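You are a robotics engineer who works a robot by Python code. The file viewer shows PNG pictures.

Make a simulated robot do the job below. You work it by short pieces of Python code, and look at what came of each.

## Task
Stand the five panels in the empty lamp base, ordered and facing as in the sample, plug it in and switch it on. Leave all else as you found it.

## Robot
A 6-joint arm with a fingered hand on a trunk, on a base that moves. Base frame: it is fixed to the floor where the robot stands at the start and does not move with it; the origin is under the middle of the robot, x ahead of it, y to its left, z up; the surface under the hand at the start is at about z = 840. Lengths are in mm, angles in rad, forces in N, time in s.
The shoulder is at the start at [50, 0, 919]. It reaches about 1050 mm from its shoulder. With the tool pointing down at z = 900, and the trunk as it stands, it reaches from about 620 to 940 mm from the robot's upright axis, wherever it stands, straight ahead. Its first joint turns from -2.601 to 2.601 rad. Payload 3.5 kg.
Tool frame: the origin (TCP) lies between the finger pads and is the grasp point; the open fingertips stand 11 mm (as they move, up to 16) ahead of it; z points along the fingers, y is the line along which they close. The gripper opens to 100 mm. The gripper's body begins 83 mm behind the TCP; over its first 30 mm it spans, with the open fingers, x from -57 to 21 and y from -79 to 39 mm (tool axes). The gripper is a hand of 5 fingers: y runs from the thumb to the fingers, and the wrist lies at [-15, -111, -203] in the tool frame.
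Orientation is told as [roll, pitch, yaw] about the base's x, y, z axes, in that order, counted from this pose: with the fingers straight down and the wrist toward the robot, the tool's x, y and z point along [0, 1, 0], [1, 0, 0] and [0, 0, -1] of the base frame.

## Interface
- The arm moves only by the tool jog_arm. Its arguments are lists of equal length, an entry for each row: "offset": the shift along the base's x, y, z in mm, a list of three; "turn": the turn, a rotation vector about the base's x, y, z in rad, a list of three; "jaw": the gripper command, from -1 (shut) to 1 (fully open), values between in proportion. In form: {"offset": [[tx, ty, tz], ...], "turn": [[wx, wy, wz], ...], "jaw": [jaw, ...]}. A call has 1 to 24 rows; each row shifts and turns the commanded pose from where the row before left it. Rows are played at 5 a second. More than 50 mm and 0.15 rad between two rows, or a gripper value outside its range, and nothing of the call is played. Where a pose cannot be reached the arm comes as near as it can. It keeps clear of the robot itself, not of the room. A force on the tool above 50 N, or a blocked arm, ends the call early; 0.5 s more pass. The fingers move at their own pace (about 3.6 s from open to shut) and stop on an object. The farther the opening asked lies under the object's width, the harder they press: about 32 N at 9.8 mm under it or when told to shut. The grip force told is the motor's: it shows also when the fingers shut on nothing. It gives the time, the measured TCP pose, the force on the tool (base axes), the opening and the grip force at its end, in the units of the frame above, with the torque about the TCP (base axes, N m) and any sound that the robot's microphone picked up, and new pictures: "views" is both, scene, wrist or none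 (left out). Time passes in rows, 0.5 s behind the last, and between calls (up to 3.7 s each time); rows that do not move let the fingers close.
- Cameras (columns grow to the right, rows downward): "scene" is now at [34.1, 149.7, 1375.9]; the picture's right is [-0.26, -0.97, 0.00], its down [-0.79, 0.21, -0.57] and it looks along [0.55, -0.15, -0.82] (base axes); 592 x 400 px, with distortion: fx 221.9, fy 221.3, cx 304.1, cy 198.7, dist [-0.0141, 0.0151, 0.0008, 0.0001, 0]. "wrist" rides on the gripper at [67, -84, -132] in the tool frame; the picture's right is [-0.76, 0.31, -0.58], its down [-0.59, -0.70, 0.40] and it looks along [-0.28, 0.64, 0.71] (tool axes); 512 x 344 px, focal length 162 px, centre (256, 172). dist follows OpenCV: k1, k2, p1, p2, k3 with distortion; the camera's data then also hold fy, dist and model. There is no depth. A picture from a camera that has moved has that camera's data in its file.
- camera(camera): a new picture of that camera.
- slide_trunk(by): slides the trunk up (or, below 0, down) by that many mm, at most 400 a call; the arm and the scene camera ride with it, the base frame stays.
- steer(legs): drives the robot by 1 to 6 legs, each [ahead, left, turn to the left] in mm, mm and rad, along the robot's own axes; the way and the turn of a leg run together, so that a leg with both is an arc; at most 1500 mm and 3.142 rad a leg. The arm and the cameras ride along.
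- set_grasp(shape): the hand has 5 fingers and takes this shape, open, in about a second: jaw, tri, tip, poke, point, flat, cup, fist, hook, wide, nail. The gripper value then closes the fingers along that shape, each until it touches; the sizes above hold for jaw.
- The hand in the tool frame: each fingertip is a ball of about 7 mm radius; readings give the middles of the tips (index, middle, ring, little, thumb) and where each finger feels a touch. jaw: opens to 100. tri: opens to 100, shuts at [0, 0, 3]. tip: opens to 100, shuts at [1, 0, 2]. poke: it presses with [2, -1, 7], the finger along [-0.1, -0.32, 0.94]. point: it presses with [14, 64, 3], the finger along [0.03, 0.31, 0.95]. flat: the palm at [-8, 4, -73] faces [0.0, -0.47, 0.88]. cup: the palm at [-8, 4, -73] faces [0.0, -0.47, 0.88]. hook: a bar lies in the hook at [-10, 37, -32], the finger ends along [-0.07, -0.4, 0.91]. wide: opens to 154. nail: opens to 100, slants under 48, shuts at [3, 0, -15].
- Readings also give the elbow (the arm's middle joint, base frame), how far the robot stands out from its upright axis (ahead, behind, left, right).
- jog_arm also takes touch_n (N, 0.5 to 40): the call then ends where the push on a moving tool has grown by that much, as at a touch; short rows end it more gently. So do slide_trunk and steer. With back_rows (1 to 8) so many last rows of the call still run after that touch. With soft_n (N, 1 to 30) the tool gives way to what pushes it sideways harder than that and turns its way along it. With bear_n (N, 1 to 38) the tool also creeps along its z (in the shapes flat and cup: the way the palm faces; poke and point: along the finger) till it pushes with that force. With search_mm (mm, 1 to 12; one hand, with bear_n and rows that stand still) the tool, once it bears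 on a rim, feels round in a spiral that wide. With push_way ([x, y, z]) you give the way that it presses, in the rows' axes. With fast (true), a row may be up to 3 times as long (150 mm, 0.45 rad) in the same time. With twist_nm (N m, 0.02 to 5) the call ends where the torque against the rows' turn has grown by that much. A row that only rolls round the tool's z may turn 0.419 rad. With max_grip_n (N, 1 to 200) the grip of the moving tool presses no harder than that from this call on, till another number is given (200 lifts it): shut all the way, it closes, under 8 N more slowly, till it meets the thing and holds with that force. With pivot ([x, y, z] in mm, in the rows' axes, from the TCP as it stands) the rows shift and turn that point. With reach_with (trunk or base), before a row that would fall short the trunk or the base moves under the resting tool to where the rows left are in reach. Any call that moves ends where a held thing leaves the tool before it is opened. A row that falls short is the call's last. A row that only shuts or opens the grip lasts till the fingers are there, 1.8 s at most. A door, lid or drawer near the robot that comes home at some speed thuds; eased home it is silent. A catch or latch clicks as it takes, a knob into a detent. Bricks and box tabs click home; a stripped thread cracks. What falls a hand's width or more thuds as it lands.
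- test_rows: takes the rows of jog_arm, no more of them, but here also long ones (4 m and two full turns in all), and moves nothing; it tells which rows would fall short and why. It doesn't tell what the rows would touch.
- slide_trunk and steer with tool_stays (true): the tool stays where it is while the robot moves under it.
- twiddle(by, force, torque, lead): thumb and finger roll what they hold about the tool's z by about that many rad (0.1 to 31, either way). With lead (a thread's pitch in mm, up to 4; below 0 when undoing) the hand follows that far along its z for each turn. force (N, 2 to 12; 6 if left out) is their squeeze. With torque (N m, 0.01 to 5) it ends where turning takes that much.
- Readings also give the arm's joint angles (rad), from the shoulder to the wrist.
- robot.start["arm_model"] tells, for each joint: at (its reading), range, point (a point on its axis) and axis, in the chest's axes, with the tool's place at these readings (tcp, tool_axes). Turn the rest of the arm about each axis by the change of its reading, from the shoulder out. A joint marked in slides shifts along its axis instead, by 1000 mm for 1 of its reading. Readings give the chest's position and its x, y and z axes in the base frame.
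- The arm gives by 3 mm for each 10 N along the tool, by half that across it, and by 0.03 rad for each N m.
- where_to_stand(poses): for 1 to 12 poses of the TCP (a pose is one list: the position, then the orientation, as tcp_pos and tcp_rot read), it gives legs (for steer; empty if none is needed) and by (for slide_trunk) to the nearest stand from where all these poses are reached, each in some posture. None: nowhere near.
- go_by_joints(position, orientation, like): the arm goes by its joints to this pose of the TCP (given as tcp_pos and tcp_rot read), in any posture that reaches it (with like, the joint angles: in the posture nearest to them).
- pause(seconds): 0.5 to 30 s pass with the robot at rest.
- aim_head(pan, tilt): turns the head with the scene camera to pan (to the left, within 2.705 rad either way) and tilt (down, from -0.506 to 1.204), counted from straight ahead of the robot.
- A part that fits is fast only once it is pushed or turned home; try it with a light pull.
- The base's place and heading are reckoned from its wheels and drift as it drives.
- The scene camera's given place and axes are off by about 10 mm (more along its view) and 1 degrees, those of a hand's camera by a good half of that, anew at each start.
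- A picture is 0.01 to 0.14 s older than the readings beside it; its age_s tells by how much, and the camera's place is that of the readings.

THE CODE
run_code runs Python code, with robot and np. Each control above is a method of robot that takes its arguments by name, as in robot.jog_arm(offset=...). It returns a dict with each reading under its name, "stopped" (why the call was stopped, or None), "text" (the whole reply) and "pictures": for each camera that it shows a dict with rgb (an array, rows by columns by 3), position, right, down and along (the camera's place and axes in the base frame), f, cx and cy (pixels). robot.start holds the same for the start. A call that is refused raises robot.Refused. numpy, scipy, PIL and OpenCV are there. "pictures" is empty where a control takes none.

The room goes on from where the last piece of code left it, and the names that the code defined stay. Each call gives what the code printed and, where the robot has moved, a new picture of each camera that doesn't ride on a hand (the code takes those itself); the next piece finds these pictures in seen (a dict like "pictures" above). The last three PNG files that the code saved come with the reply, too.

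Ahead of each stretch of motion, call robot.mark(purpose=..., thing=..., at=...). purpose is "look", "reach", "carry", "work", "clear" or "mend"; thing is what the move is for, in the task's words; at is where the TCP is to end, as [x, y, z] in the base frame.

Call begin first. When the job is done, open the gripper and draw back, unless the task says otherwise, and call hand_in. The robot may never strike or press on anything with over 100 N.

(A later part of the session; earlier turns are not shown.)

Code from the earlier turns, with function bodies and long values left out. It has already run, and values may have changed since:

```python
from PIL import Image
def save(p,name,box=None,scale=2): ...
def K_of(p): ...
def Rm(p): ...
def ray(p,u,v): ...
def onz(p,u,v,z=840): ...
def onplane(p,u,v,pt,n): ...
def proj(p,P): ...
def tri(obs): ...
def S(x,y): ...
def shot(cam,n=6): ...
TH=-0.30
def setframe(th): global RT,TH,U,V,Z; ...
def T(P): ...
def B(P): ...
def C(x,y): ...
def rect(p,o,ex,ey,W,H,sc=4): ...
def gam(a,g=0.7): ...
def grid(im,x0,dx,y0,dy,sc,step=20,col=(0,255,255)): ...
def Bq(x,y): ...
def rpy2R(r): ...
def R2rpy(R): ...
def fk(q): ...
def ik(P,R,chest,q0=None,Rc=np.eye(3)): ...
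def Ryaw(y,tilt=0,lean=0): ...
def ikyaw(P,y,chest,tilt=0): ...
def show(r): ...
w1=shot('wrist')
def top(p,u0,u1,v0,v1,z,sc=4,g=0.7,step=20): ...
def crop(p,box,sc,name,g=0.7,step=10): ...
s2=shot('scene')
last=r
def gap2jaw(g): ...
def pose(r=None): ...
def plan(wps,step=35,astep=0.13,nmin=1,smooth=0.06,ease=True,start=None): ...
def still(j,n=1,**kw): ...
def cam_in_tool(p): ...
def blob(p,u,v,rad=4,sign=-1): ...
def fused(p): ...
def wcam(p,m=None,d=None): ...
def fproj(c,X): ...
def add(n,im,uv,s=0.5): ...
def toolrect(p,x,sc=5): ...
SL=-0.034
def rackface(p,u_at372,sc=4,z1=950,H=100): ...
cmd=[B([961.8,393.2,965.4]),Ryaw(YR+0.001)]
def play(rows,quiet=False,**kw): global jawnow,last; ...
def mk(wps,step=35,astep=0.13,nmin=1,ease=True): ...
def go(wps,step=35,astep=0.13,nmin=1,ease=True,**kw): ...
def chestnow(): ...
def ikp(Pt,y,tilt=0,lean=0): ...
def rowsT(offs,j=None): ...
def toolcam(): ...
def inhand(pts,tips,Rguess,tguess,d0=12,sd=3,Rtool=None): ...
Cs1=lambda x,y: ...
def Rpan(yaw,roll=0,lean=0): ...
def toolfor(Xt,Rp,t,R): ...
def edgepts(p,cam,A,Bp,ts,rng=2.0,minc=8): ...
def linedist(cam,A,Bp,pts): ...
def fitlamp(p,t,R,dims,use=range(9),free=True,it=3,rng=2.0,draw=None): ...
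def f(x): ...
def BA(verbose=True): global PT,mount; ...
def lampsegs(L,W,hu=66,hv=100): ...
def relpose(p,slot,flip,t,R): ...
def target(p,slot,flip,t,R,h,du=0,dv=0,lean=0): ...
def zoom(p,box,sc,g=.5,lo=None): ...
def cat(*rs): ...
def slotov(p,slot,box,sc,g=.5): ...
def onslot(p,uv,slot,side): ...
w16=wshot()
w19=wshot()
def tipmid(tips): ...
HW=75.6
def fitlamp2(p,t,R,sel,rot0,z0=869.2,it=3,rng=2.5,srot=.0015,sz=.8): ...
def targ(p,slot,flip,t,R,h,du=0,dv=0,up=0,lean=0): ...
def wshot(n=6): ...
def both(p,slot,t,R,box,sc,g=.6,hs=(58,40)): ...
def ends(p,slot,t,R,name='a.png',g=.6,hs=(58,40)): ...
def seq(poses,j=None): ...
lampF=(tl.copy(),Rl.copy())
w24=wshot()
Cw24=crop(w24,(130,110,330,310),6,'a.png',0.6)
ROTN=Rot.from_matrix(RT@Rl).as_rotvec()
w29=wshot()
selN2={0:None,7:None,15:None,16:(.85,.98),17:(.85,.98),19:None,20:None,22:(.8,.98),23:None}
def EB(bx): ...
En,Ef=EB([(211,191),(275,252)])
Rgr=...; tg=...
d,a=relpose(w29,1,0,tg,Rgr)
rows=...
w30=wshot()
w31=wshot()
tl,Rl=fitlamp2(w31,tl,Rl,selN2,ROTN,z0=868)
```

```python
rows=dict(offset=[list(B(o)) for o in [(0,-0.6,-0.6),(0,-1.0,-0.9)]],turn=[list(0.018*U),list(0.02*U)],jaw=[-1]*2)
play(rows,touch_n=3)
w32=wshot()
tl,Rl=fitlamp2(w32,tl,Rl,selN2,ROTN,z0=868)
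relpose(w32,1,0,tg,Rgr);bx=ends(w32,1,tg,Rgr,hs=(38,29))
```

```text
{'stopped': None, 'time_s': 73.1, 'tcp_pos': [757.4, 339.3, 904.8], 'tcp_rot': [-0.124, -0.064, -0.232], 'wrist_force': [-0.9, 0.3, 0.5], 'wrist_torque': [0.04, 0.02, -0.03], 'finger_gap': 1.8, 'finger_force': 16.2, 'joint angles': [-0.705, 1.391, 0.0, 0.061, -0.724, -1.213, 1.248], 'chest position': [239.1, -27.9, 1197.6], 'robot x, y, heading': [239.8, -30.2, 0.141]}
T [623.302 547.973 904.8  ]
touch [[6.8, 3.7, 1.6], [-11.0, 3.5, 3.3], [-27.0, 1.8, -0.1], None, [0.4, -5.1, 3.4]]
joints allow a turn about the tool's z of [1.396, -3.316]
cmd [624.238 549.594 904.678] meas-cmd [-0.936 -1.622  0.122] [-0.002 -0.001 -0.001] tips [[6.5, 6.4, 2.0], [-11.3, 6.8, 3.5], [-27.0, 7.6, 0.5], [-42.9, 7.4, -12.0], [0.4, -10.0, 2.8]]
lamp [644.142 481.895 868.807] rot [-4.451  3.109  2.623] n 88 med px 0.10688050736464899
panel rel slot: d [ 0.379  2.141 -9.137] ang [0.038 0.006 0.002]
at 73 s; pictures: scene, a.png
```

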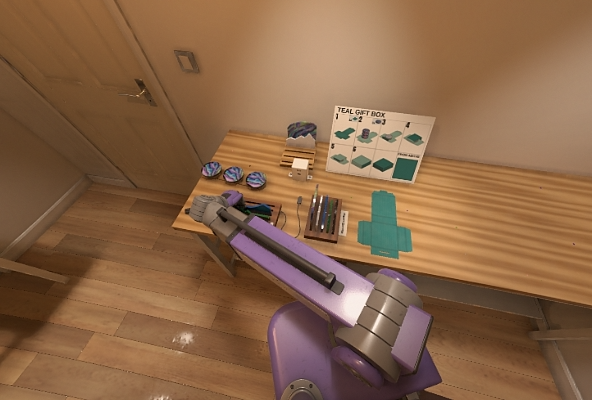

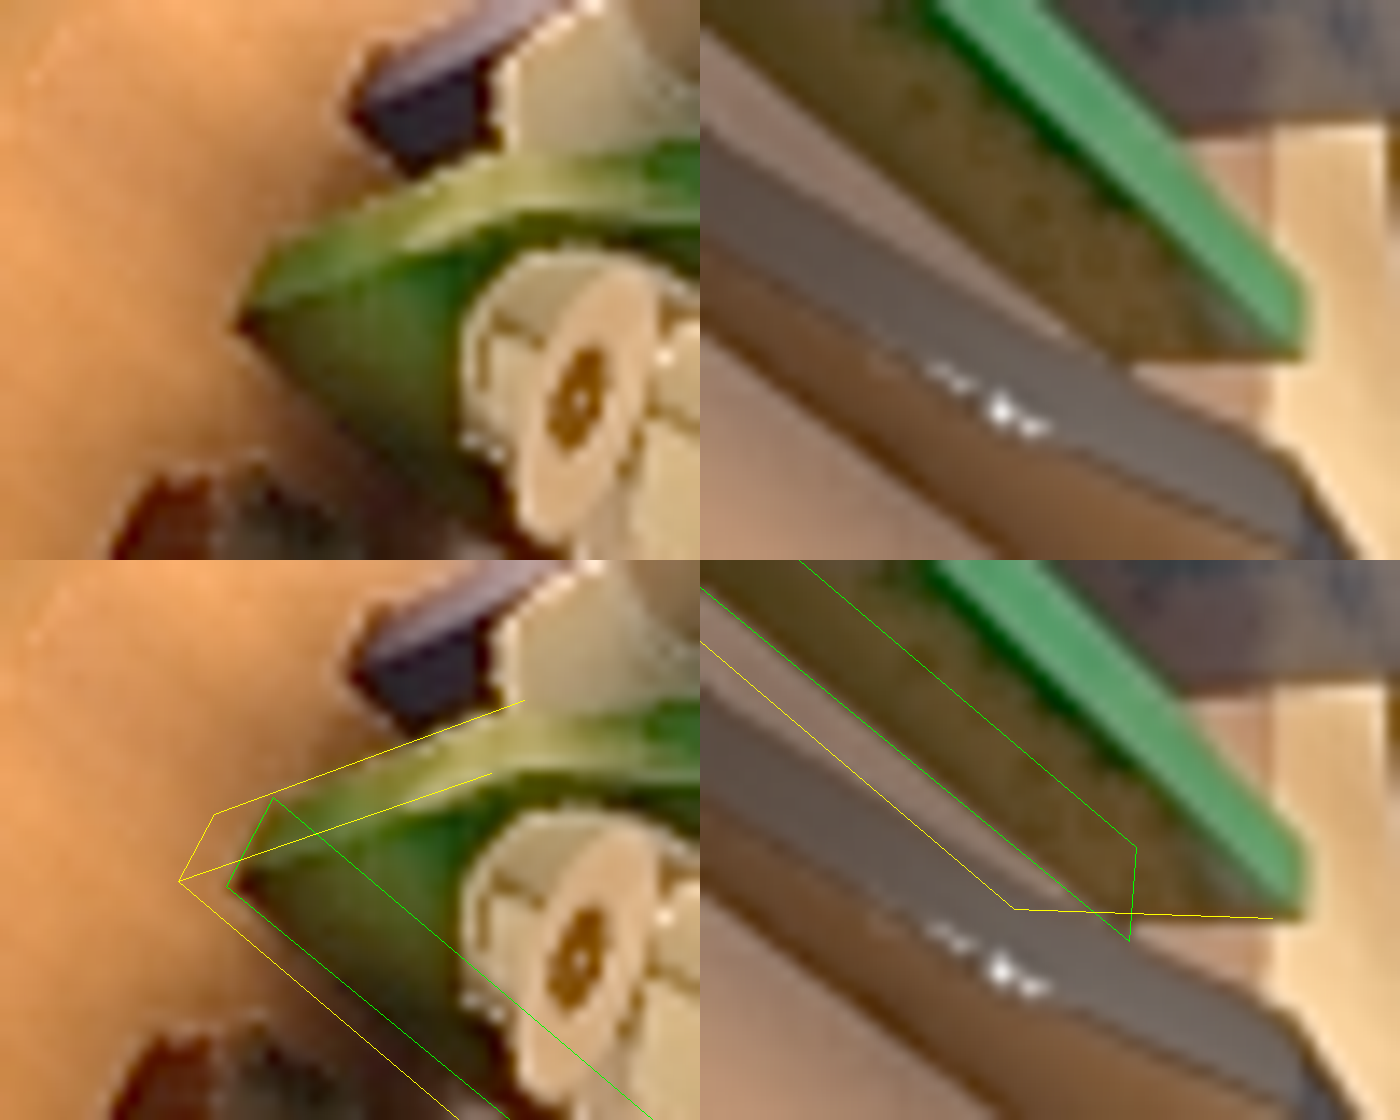

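```python
robot.mark(purpose='clear',thing='green panel',at=list(cmd[0]+B([-4,0,50])))
play(rowsT([(-1.5,0,0.3),(-2.3,0,1.0)],gap2jaw(13)))
w33=wshot()
tl,Rl=fitlamp2(w33,tl,Rl,selN2,ROTN,z0=868)
Cw33=crop(w33,(180,160,340,300),8,'a.png',0.6)
```

```text
{'stopped': None, 'time_s': 74.1, 'tcp_pos': [755.7, 339.9, 905.0], 'tcp_rot': [-0.125, -0.064, -0.232], 'wrist_force': [-0.6, -0.2, 1.3], 'wrist_torque': [0.0, 0.01, -0.02], 'finger_gap': 10.6, 'finger_force': 0.0, 'joint angles': [-0.709, 1.393, 0.0, 0.059, -0.726, -1.218, 1.25], 'chest position': [239.2, -28.0, 1197.6], 'robot x, y, heading': [239.8, -30.2, 0.141]}
T [621.5   548.043 905.   ]
joints allow a turn about the tool's z of [1.396, -3.316]
cmd [620.438 549.594 905.978] meas-cmd [ 1.063 -1.551 -0.978] [-0.003 -0.001 -0.001] tips [[6.3, 12.3, 3.2], [-11.5, 10.8, 2.9], [-26.9, 10.5, 0.5], [-42.7, 10.3, -11.1], [-0.6, -14.5, 3.1]]
lamp [644.047 481.921 868.532] rot [-4.417  3.323  1.165] n 91 med px 0.09897397965658296
at 74 s; pictures: scene, a.png
```

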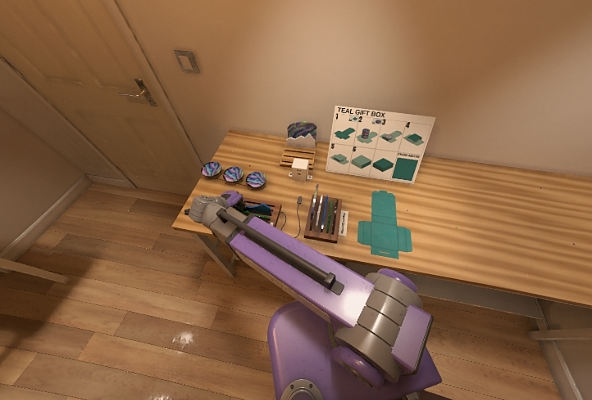

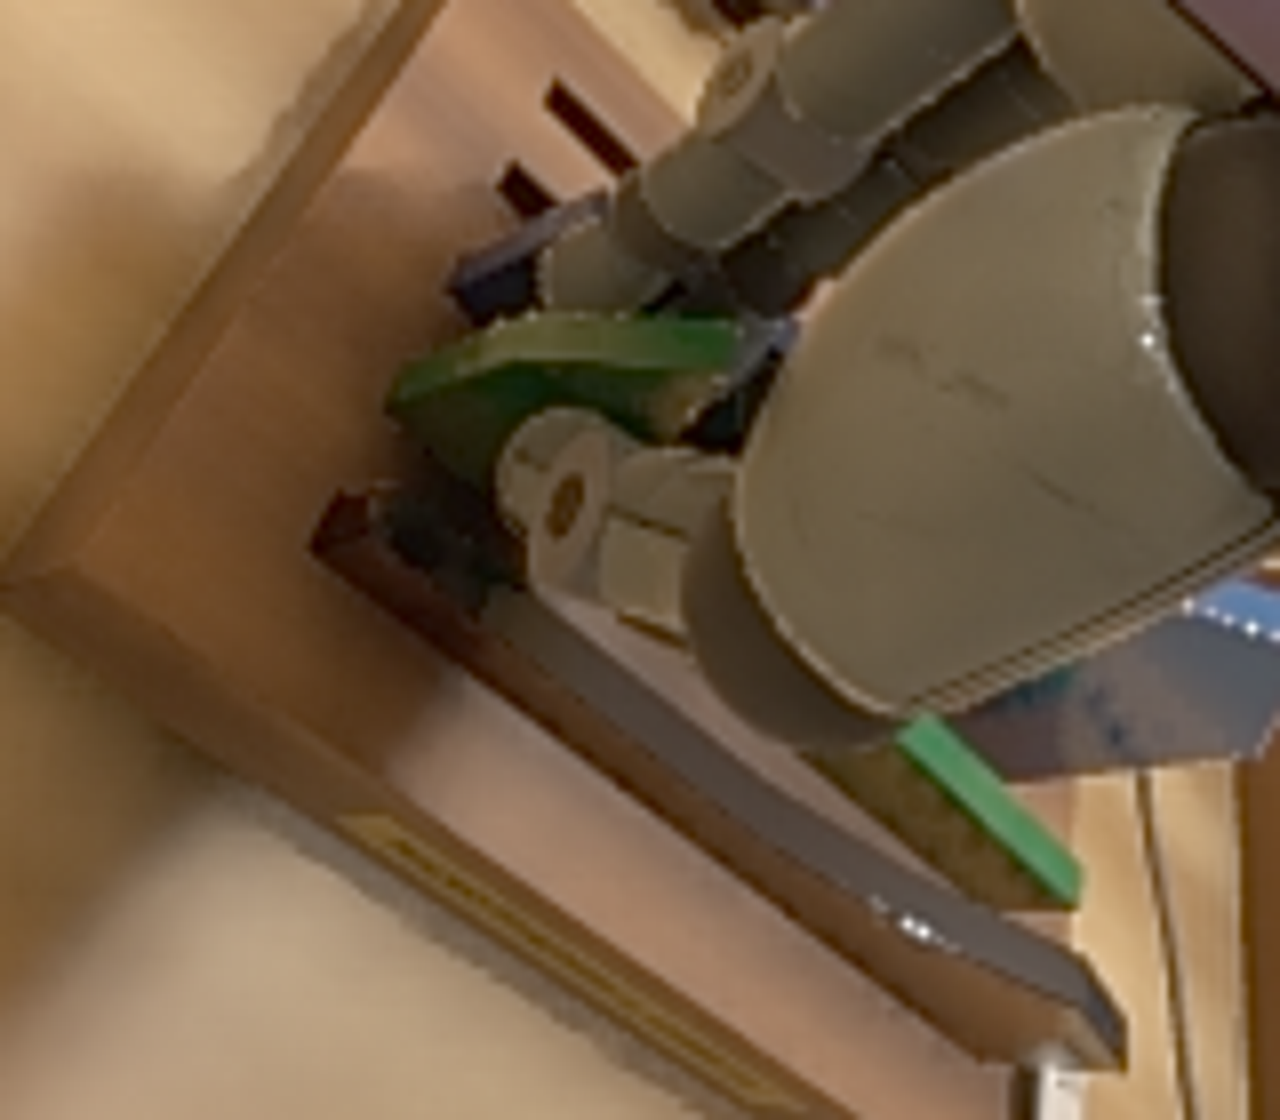

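```python
lampN=(tl.copy(),Rl.copy())
for q in [(503,362),(1078,912)]: print(onslot(w33,Cw33(*q),1,-1))
def toolrect2(p,x,sc=6):
    c=wcam(p);P,R=c['P'],c['R']
    return grid(gam(rect(c,T(P+R@[x,-10,-80]),T(R[:,1]),T(R[:,2]),90,110,sc),.5),-10,1,-80,1,sc,10)
Image.fromarray(np.hstack([toolrect2(w16,-11),toolrect2(w24,-11)])).save('a.png')
Image.fromarray(np.vstack([np.hstack([rackface(p,u,4,z1,110) for p in (w1,w19)]) for u,z1 in ((1080.7,965),(1121.5,1010))])).save('b.png')
Cx=crop(s2,(0,20,300,270),4,'c.png',0.6)
```

```text
[-25.9    75.154  25.837]
[-25.9   -76.129  17.48 ]
at 74 s; pictures: a.png, b.png, c.png
```

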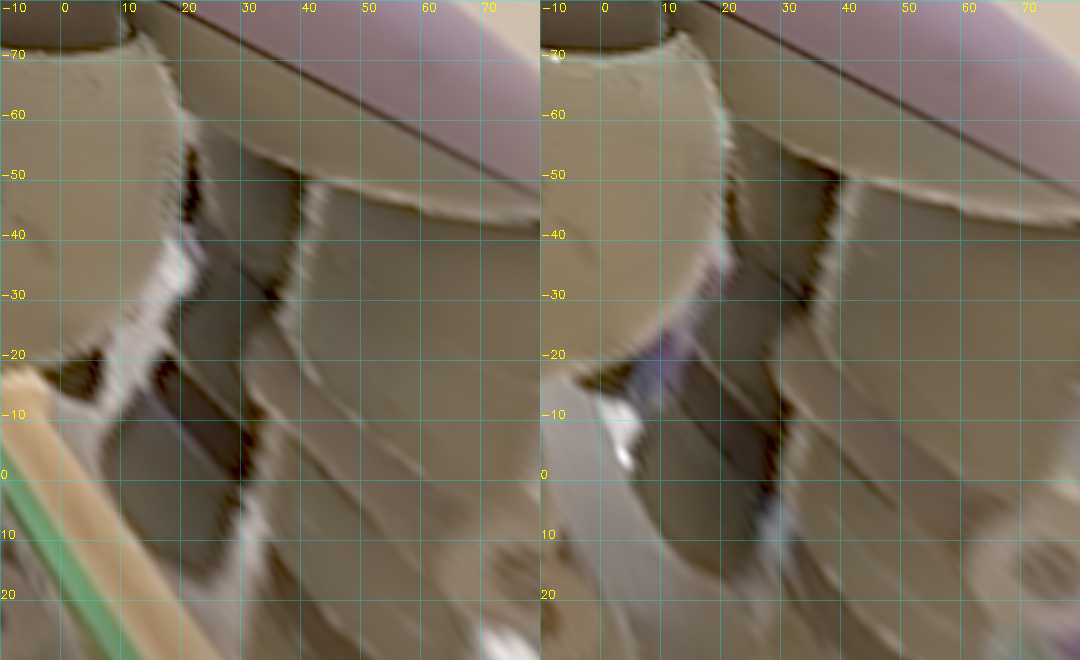

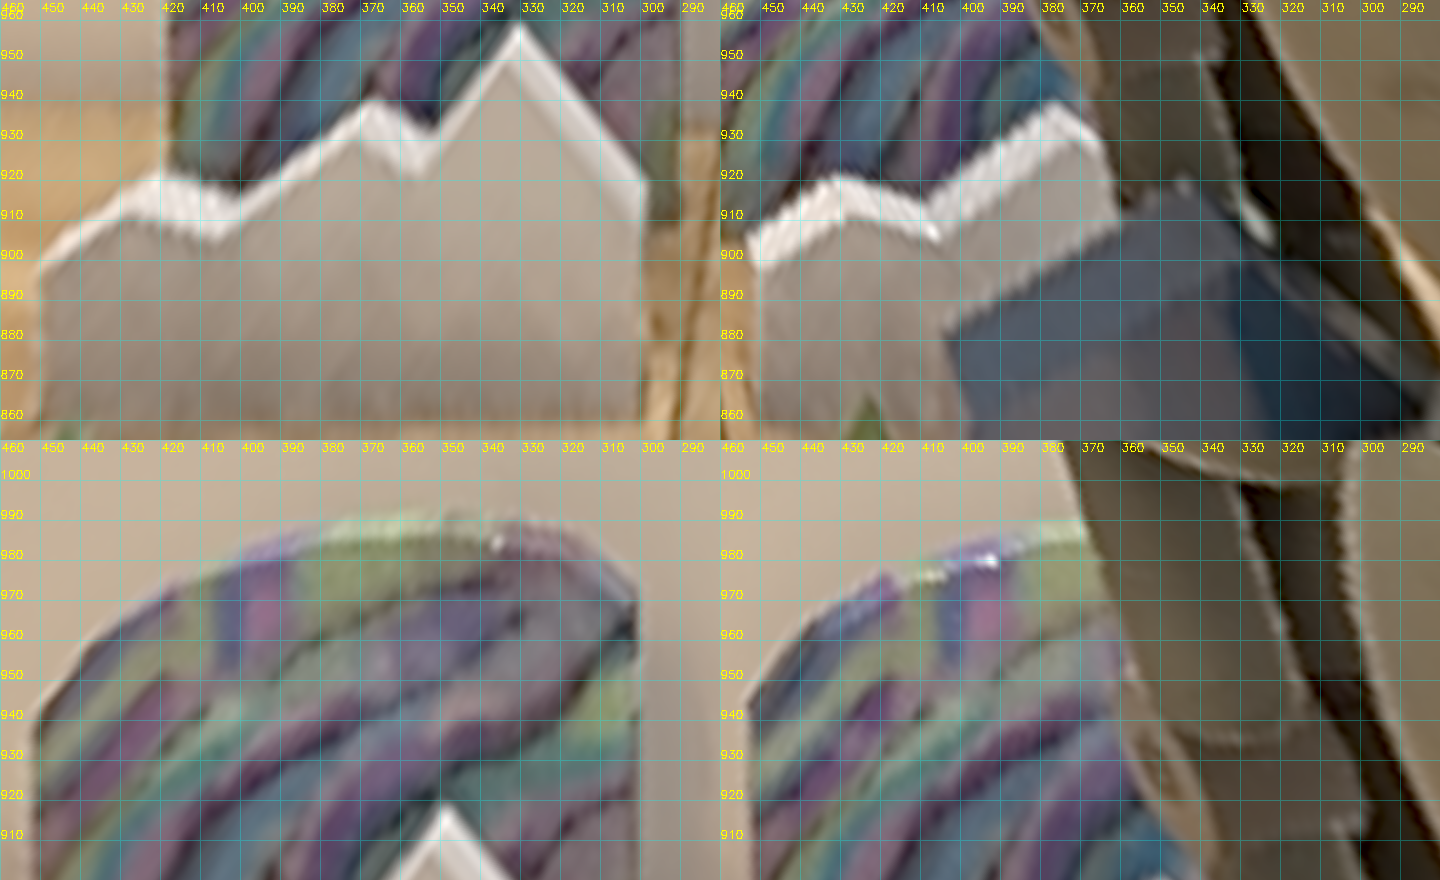

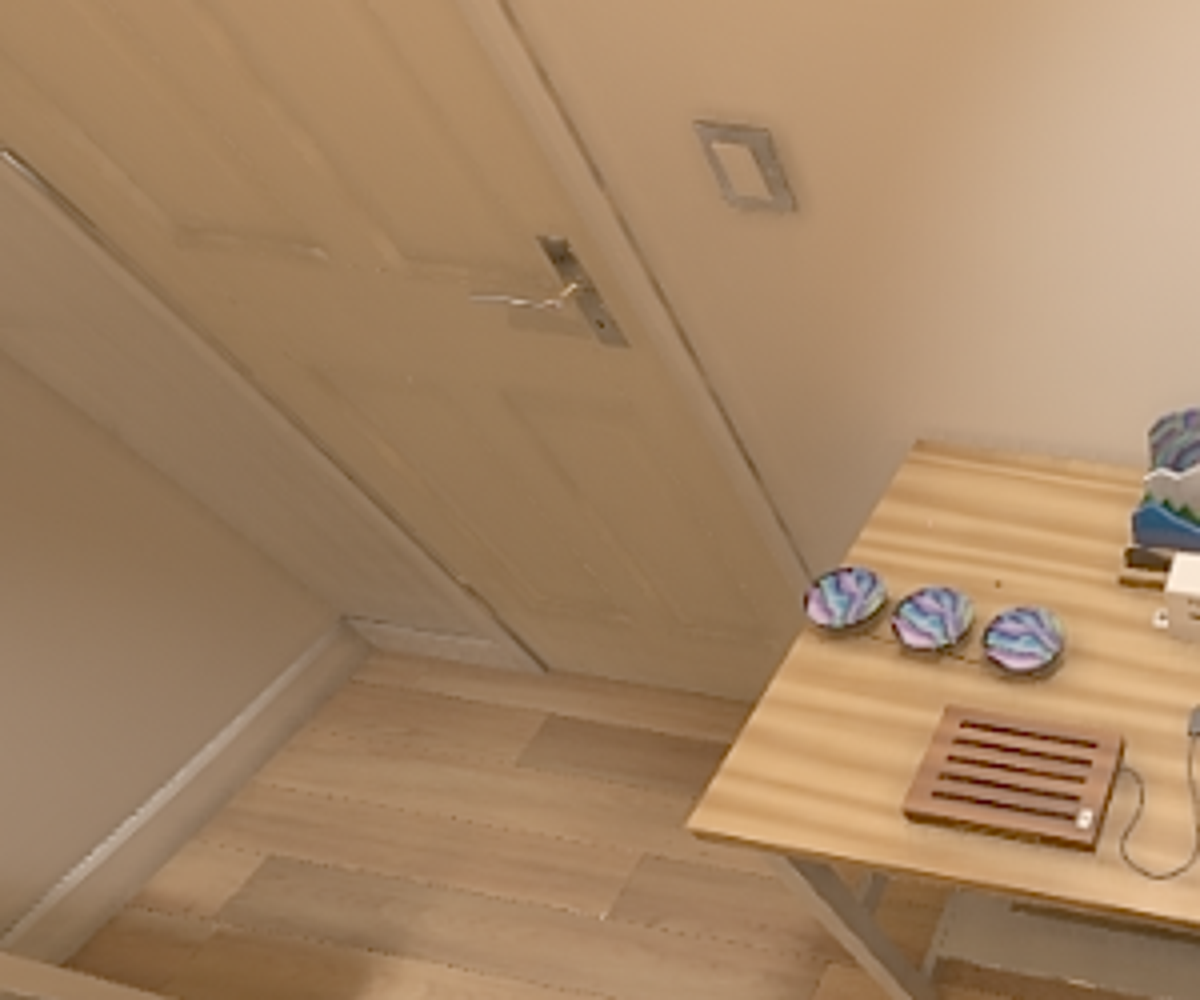

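```python
print('wall foot',[T(onz(s2,*Cx(*q),0)).round() for q in [(372,650),(548,672),(752,701)]],'table back',T(onz(s2,*Cx(918,439),840)),T(onz(wcam(w24),*Cw24(300,108),840.5)),T(onz(wcam(w24),*Cw24(540,340),840.5)))
cmd[0]=cmd[0]+B([-0.5,-1.3,-0.5]);p0=T(cmd[0])
robot.mark(purpose='reach',thing='white panel',at=list(B([1084,338,929])))
Rw_=Ryaw(TH+0.033,-.13,-.34)
wps=[(B(p0+[0,0,45]),None,None),(B([660,535,990]),None,gap2jaw(15)),(B([1010,365,1000]),Ryaw(TH+.033,-.13,-.3),None),(B([1083,338,970]),Rw_,None)]
rows=mk(wps,step=38);print(len(rows['jaw']),T(np.array(rows['offset'][:3])),robot.test_rows(**rows)['text'])
print(ikp((666,520,985),np.pi,-.13,-.05),ikp((666,520,955),np.pi,-.13,-.1))
```

```text
wall foot [array([1150., 2439.,    0.]), array([1168., 1987.,    0.]), array([1179., 1472.,    0.])] table back [1160.003  812.696  840.   ] [1165.67   561.832  840.5  ] [1162.278  470.221  840.5  ]
17 [[ 0.075 -0.025 18.062]
 [ 7.691 -2.552 32.679]
 [24.01  -8.145 24.502]] every row is in reach
fingertips at the last pose, as now bent (base frame): [[1148.0, 6.0, 970.0], [1143.0, -11.0, 972.0], [1138.0, -25.0, 976.0], [1129.0, -38.0, 989.0], [1122.0, 6.0, 962.0]]
[-0.275  1.548  0.     0.194  0.575 -1.98  -2.352] [-0.266  1.495  0.     0.203  0.597 -1.977 -2.377]
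at 74 s; pictures: scene
```

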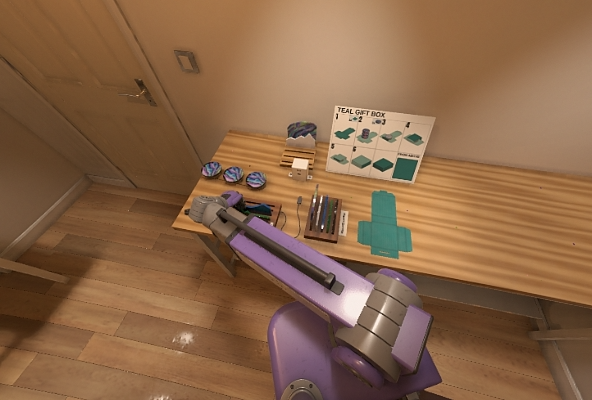

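```python
wps=[(B(p0+[0,0,58]),None,None),(B([660,535,992]),None,gap2jaw(15)),(B([1010,365,1000]),Ryaw(TH+.033,-.13,-.3),None),(B([1081.5,338,970]),Rw_,None)]
go(wps,step=36)
w34=wshot()
Cw34=crop(w34,(110,110,330,310),6,'a.png',0.7)
c=wcam(w34);print(T(c['P']))
for n in ['w_lt','w_p1','w_v1','a_lt']: print(n,((fproj(c,PT[n])[0]+.5-[110,110])*6).round())
```

```text
{'stopped': None, 'time_s': 78.8, 'tcp_pos': [1133.5, 2.7, 970.8], 'tcp_rot': [-0.141, -0.336, -0.221], 'wrist_force': [-0.5, 1.0, -0.2], 'wrist_torque': [-0.01, 0.0, 0.01], 'finger_gap': 14.9, 'finger_force': 0.0, 'joint angles': [0.033, 1.466, 0.0, 0.208, -0.681, -0.642, 0.688], 'chest position': [239.9, -29.9, 1196.6], 'robot x, y, heading': [239.8, -30.2, 0.141]}
T [1082.076  337.552  970.8  ]
joints allow a turn about the tool's z of [1.396, -1.92]
cmd [1081.5  338.   970. ] meas-cmd [ 0.576 -0.448  0.8  ] [-0.003  0.002 -0.001] tips [[6.1, 14.7, 3.8], [-11.1, 15.2, 2.8], [-27.6, 15.6, 1.6], [-43.3, 17.0, -10.9], [0.8, -15.0, 2.9]]
[1082.791  337.513  970.799]
w_lt [ 81. 375.]
w_p1 [257. 414.]
w_v1 [343. 519.]
a_lt [357. 121.]
at 79 s; pictures: scene, a.png
```

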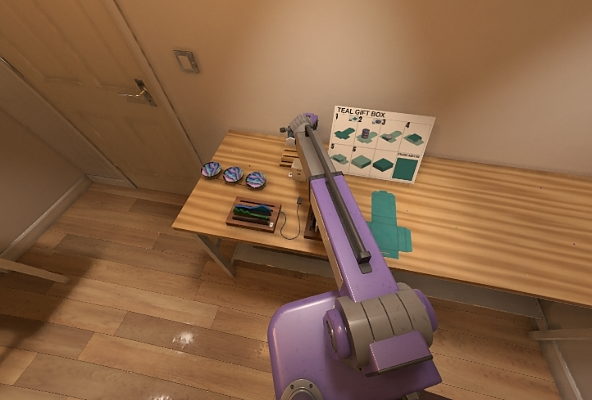

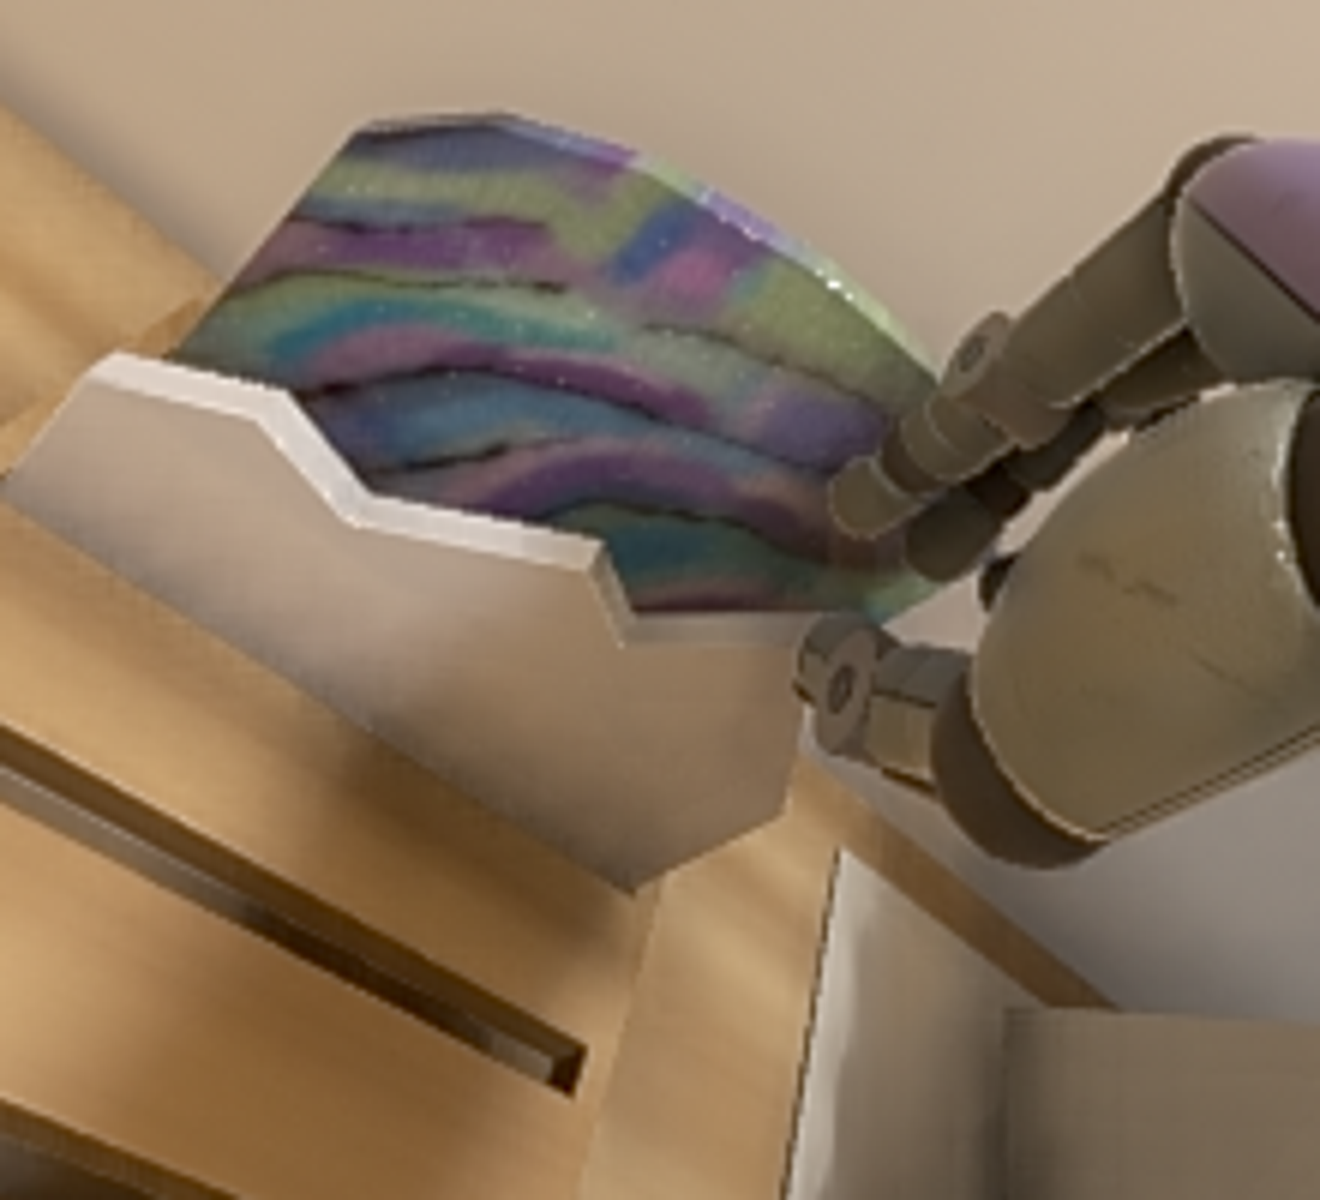

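```python
def onrack(p,uv,u372): return T(onplane(wcam(p),*uv,B([u372,372,0]),B([1,-SL,0])))
for q in [(84,378),(260,417),(353,525),(588,574),(624,646),(785,812),(636,894)]: print(onrack(w34,Cw34(*q),1080.7))
go([(B([1083,338,927.5]),None,None)],step=8,touch_n=3)
if not last['stopped'] and 'touch' not in last:
    play(rowsT([(0.7,0,0),(0,0,0)],-1),max_grip_n=16)
w35=wshot()
Cw35=crop(w35,(110,110,330,310),6,'a.png',0.7)
```

```text
[1078.061  449.617  895.772]
[1078.848  426.474  912.662]
[1079.624  403.636  904.647]
[1080.76   370.229  929.707]
[1081.301  354.325  920.851]
[1083.122  300.758  910.356]
[1083.199  298.512  859.06 ]
{'stopped': None, 'time_s': 81.2, 'tcp_pos': [1135.2, 3.3, 927.9], 'tcp_rot': [-0.141, -0.336, -0.221], 'wrist_force': [0.3, 0.9, 0.2], 'wrist_torque': [-0.01, 0.0, -0.01], 'finger_gap': 14.9, 'finger_force': 0.1, 'joint angles': [0.033, 1.405, 0.0, 0.215, -0.737, -0.595, 0.757], 'chest position': [239.9, -30.0, 1196.6], 'robot x, y, heading': [239.8, -30.2, 0.141]}
T [1083.523  338.627  927.9  ]
joints allow a turn about the tool's z of [1.396, -1.92]
cmd [1083.   338.   927.5] meas-cmd [0.523 0.627 0.4  ] [-0.003  0.002 -0.001] tips [[6.1, 14.7, 3.8], [-11.1, 15.2, 2.8], [-27.6, 15.6, 1.6], [-43.3, 17.0, -10.9], [0.8, -15.0, 2.9]]
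{'stopped': None, 'time_s': 82.8, 'tcp_pos': [1136.0, 4.6, 927.1], 'tcp_rot': [-0.14, -0.336, -0.221], 'wrist_force': [-0.3, 1.1, -0.1], 'wrist_torque': [0.07, 0.07, -0.03], 'finger_gap': 5.1, 'finger_force': 10.9, 'joint angles': [0.035, 1.405, 0.0, 0.216, -0.733, -0.597, 0.754], 'chest position': [239.9, -29.9, 1196.6], 'robot x, y, heading': [239.7, -30.2, 0.141]}
T [1083.903  340.106  927.1  ]
touch [[5.5, 7.1, -5.5], [-10.0, 4.8, 2.0], [-23.0, 2.8, 2.4], None, [-0.4, -4.5, 4.7]]
joints allow a turn about the tool's z of [1.396, -1.92]
cmd [1083.7  338.   927.5] meas-cmd [ 0.203  2.106 -0.4  ] [-0.002  0.001 -0.001] tips [[5.7, 10.1, 3.2], [-11.1, 9.9, 4.9], [-28.8, 3.6, -1.5], [-41.8, 7.1, -12.2], [0.3, -9.5, 3.9]]
at 83 s; pictures: scene, a.png
```

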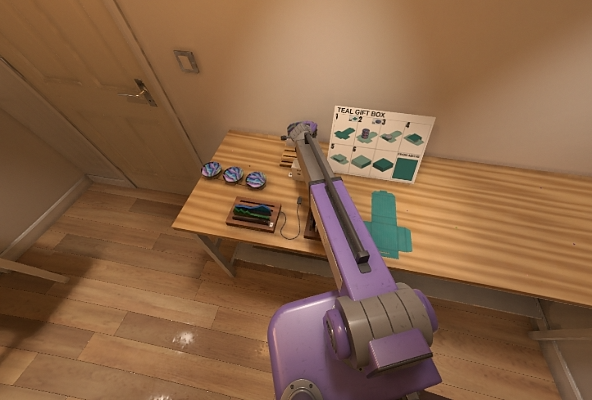

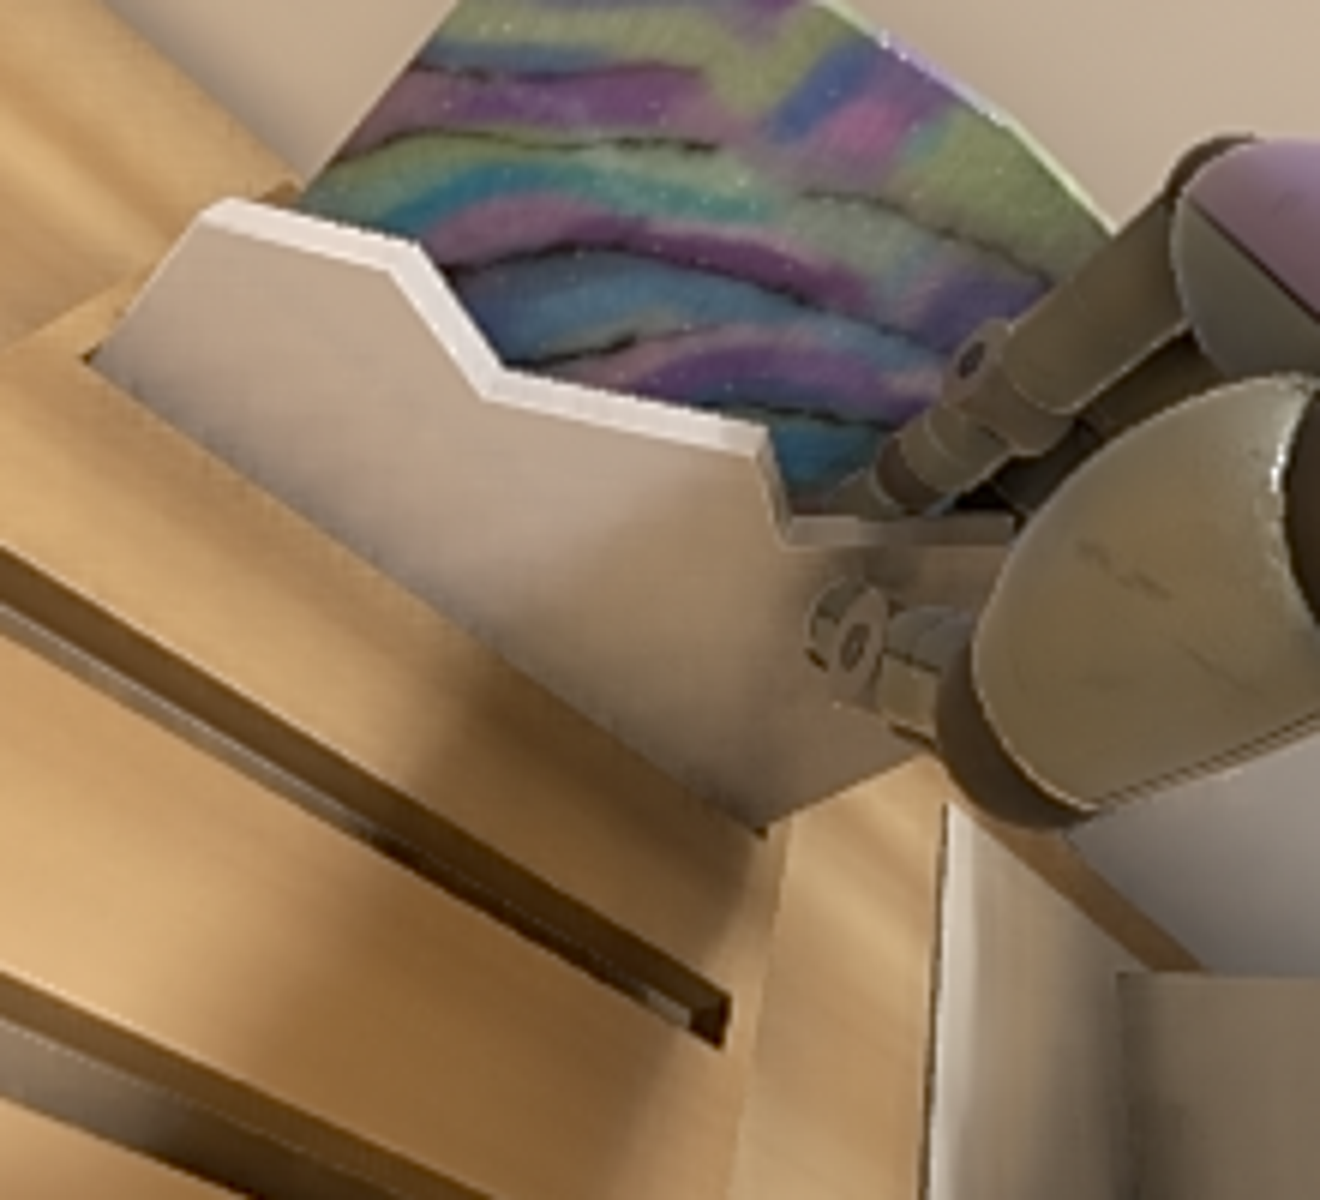

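```python
c=wcam(w35);Rw0=c['R'].T@Rpan(TH+0.033,0,0);tw0=c['R'].T@(B([1084.1,374.8,848])-c['P'])
robot.mark(purpose='carry',thing='white panel',at=list(B([666,518,938])))
rows=rowsT([(0,0,3),(0,0,6),(-2,0,8),(-10,0,16),(-16,2,26),(-20,6,28),(-14,8,14)])
for i in (3,4,5,6): rows['turn'][i]=list(0.055*V)
play(rows)
w36=wshot()
Cw36=crop(w36,(100,120,310,290),6,'a.png',0.8)
```

```text
{'stopped': None, 'time_s': 84.7, 'tcp_pos': [1082.3, 37.8, 1028.0], 'tcp_rot': [-0.123, -0.121, -0.227], 'wrist_force': [0.5, -0.4, -0.9], 'wrist_torque': [-0.03, 0.02, 0.0], 'finger_gap': 2.2, 'finger_force': 16.0, 'joint angles': [-0.003, 1.6, 0.0, 0.192, -0.44, -0.942, 0.482], 'chest position': [240.0, -29.9, 1196.6], 'robot x, y, heading': [239.7, -30.2, 0.141]}
T [1022.79   355.953 1028.   ]
touch [[6.7, 4.5, 2.7], [-10.8, 5.1, 2.4], [-23.3, 2.8, 2.5], None, [0.0, -4.0, 2.7]]
joints allow a turn about the tool's z of [1.571, -1.92]
cmd [1021.7  354.  1028.5] meas-cmd [ 1.09   1.953 -0.5  ] [-0.003 -0.003 -0.002] tips [[6.8, 8.1, 1.5], [-11.2, 8.8, 2.3], [-27.8, 4.0, 0.1], [-42.0, 6.3, -12.0], [0.3, -9.5, 3.9]]
at 85 s; pictures: scene, a.png
```

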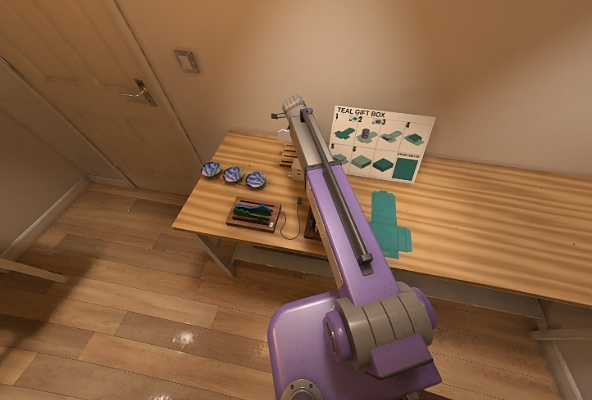

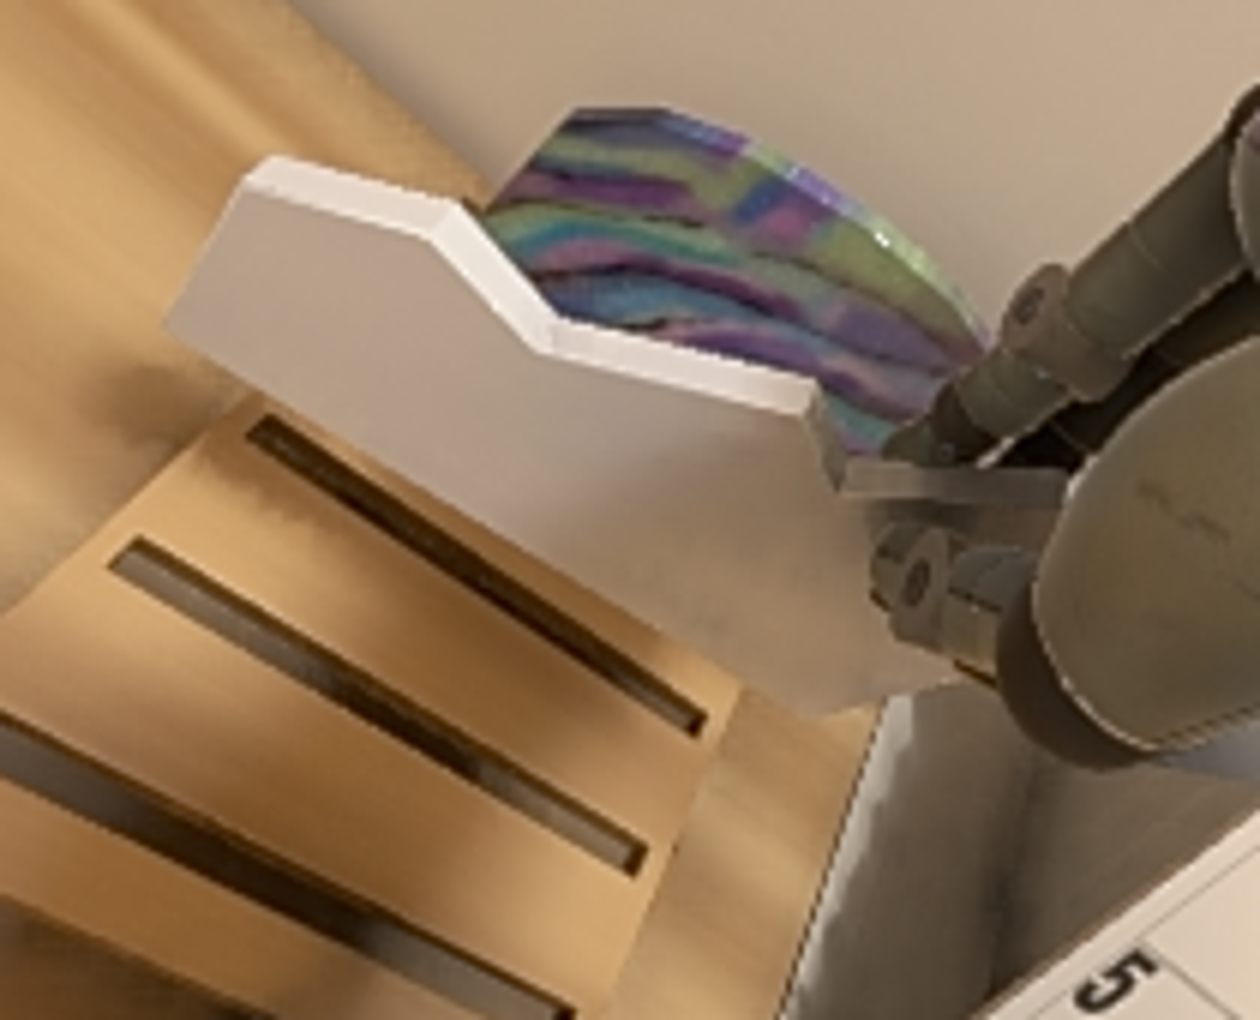

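```python
WP=[(-1,HW,None),(-1,HW,37.8),(1,HW,37.8),(-1,52.3,54.6),(1,52.3,54.6),(-1,29.3,46.5),(-1,-4.2,71.9),(1,-4.2,71.9),(-1,-20.4,63),(-1,-HW,None)]
tw,Rw=inhand([(a,Cw36(*q)) for a,q in zip(WP,[(161,327),(243,187),(273,154),(424,238),(452,200),(534,353),(801,416),(816,380),(838,496),(808,720)])],last['fingertips'],Rw0,tw0,10.5,.6)
tl,Rl=lampF
Pf,Rf=targ(w36,3,1,tw,Rw,15,du=2)
print(T(Pf),R2rpy(Rf))
wps=[(B([900,420,1038]),Rpan(TH+0.7)@Rw.T,None),(B([810,490,1025]),Rpan(TH+1.7)@Rw.T,None),(B([730,515,990]),Rpan(TH+2.7)@Rw.T,None),(Pf,Rf,None)]
rows=mk(wps,astep=0.148)
print(len(rows['jaw']),robot.test_rows(**{k:v[:24] for k,v in rows.items()})['text'])
```

```text
res [-0.1 -0.7 -2.2 -1.2 -0.7  1.3  1.7 -1.8  1.3  2.   2.2 -0.2 -1.2  0.2
 -1.9  1.6  0.2 -1.8  1.   0.4  0.5  1. ] depth 11.097923557517477 sd [0.219 0.365 0.591 0.006 0.004 0.003 0.523]
turn from guess (panel axes) [-0.027 -0.212  0.066] shift [12.823  0.913 -1.72 ] TCP in panel [  0.548 -38.016  80.753]
[666.581 520.469 965.914] [-0.112 -0.115  2.817]
22 every row is in reach
fingertips at the last pose, as now bent (base frame): [[781.0, 296.0, 964.0], [786.0, 313.0, 965.0], [796.0, 327.0, 969.0], [800.0, 339.0, 983.0], [799.0, 297.0, 962.0]]
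at 85 s; pictures: scene
```

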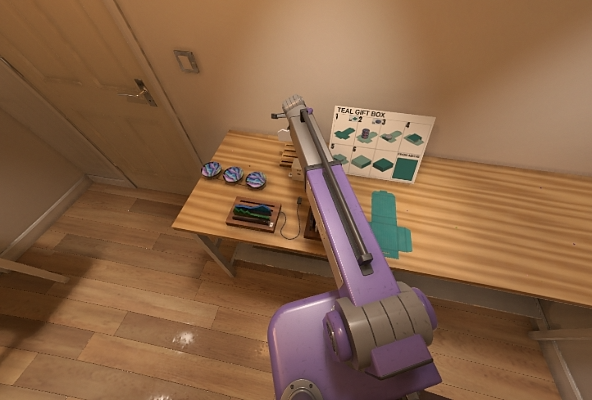

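```python
Pf,Rf=targ(w36,3,1,tw,Rw,15,du=9,lean=-0.05)
wps[-1]=(Pf,Rf,None)
go(wps,astep=0.148)
w37=wshot()
Cw37=crop(w37,(100,120,310,290),6,'a.png',0.8)
Image.fromarray(slotov(w37,3,(60,90,310,300),5,.6)).save('b.png')
```

```text
{'stopped': None, 'time_s': 90.3, 'tcp_pos': [792.6, 297.2, 964.0], 'tcp_rot': [-0.115, -0.068, 2.814], 'wrist_force': [-0.1, -0.3, -0.7], 'wrist_torque': [0.02, 0.01, 0.04], 'finger_gap': 2.2, 'finger_force': 16.2, 'joint angles': [-0.267, 1.515, 0.0, 0.197, 0.585, -1.96, -2.334], 'chest position': [240.7, -28.7, 1196.6], 'robot x, y, heading': [239.8, -30.2, 0.141]}
T [669.371 518.155 964.   ]
touch [[4.9, 4.0, 2.2], [-11.0, 4.0, 2.3], [-23.5, 3.7, 3.8], None, [-0.2, -4.3, 2.6]]
joints allow a turn about the tool's z of [2.094, 0.0]
cmd [669.547 520.469 965.805] meas-cmd [-0.175 -2.314 -1.805] [ 0.003  0.002 -0.003] tips [[4.7, 7.7, 1.8], [-11.2, 8.8, 2.3], [-27.8, 4.0, 0.1], [-42.0, 6.3, -12.0], [0.3, -9.5, 3.9]]
at 90 s; pictures: scene, a.png, b.png
```

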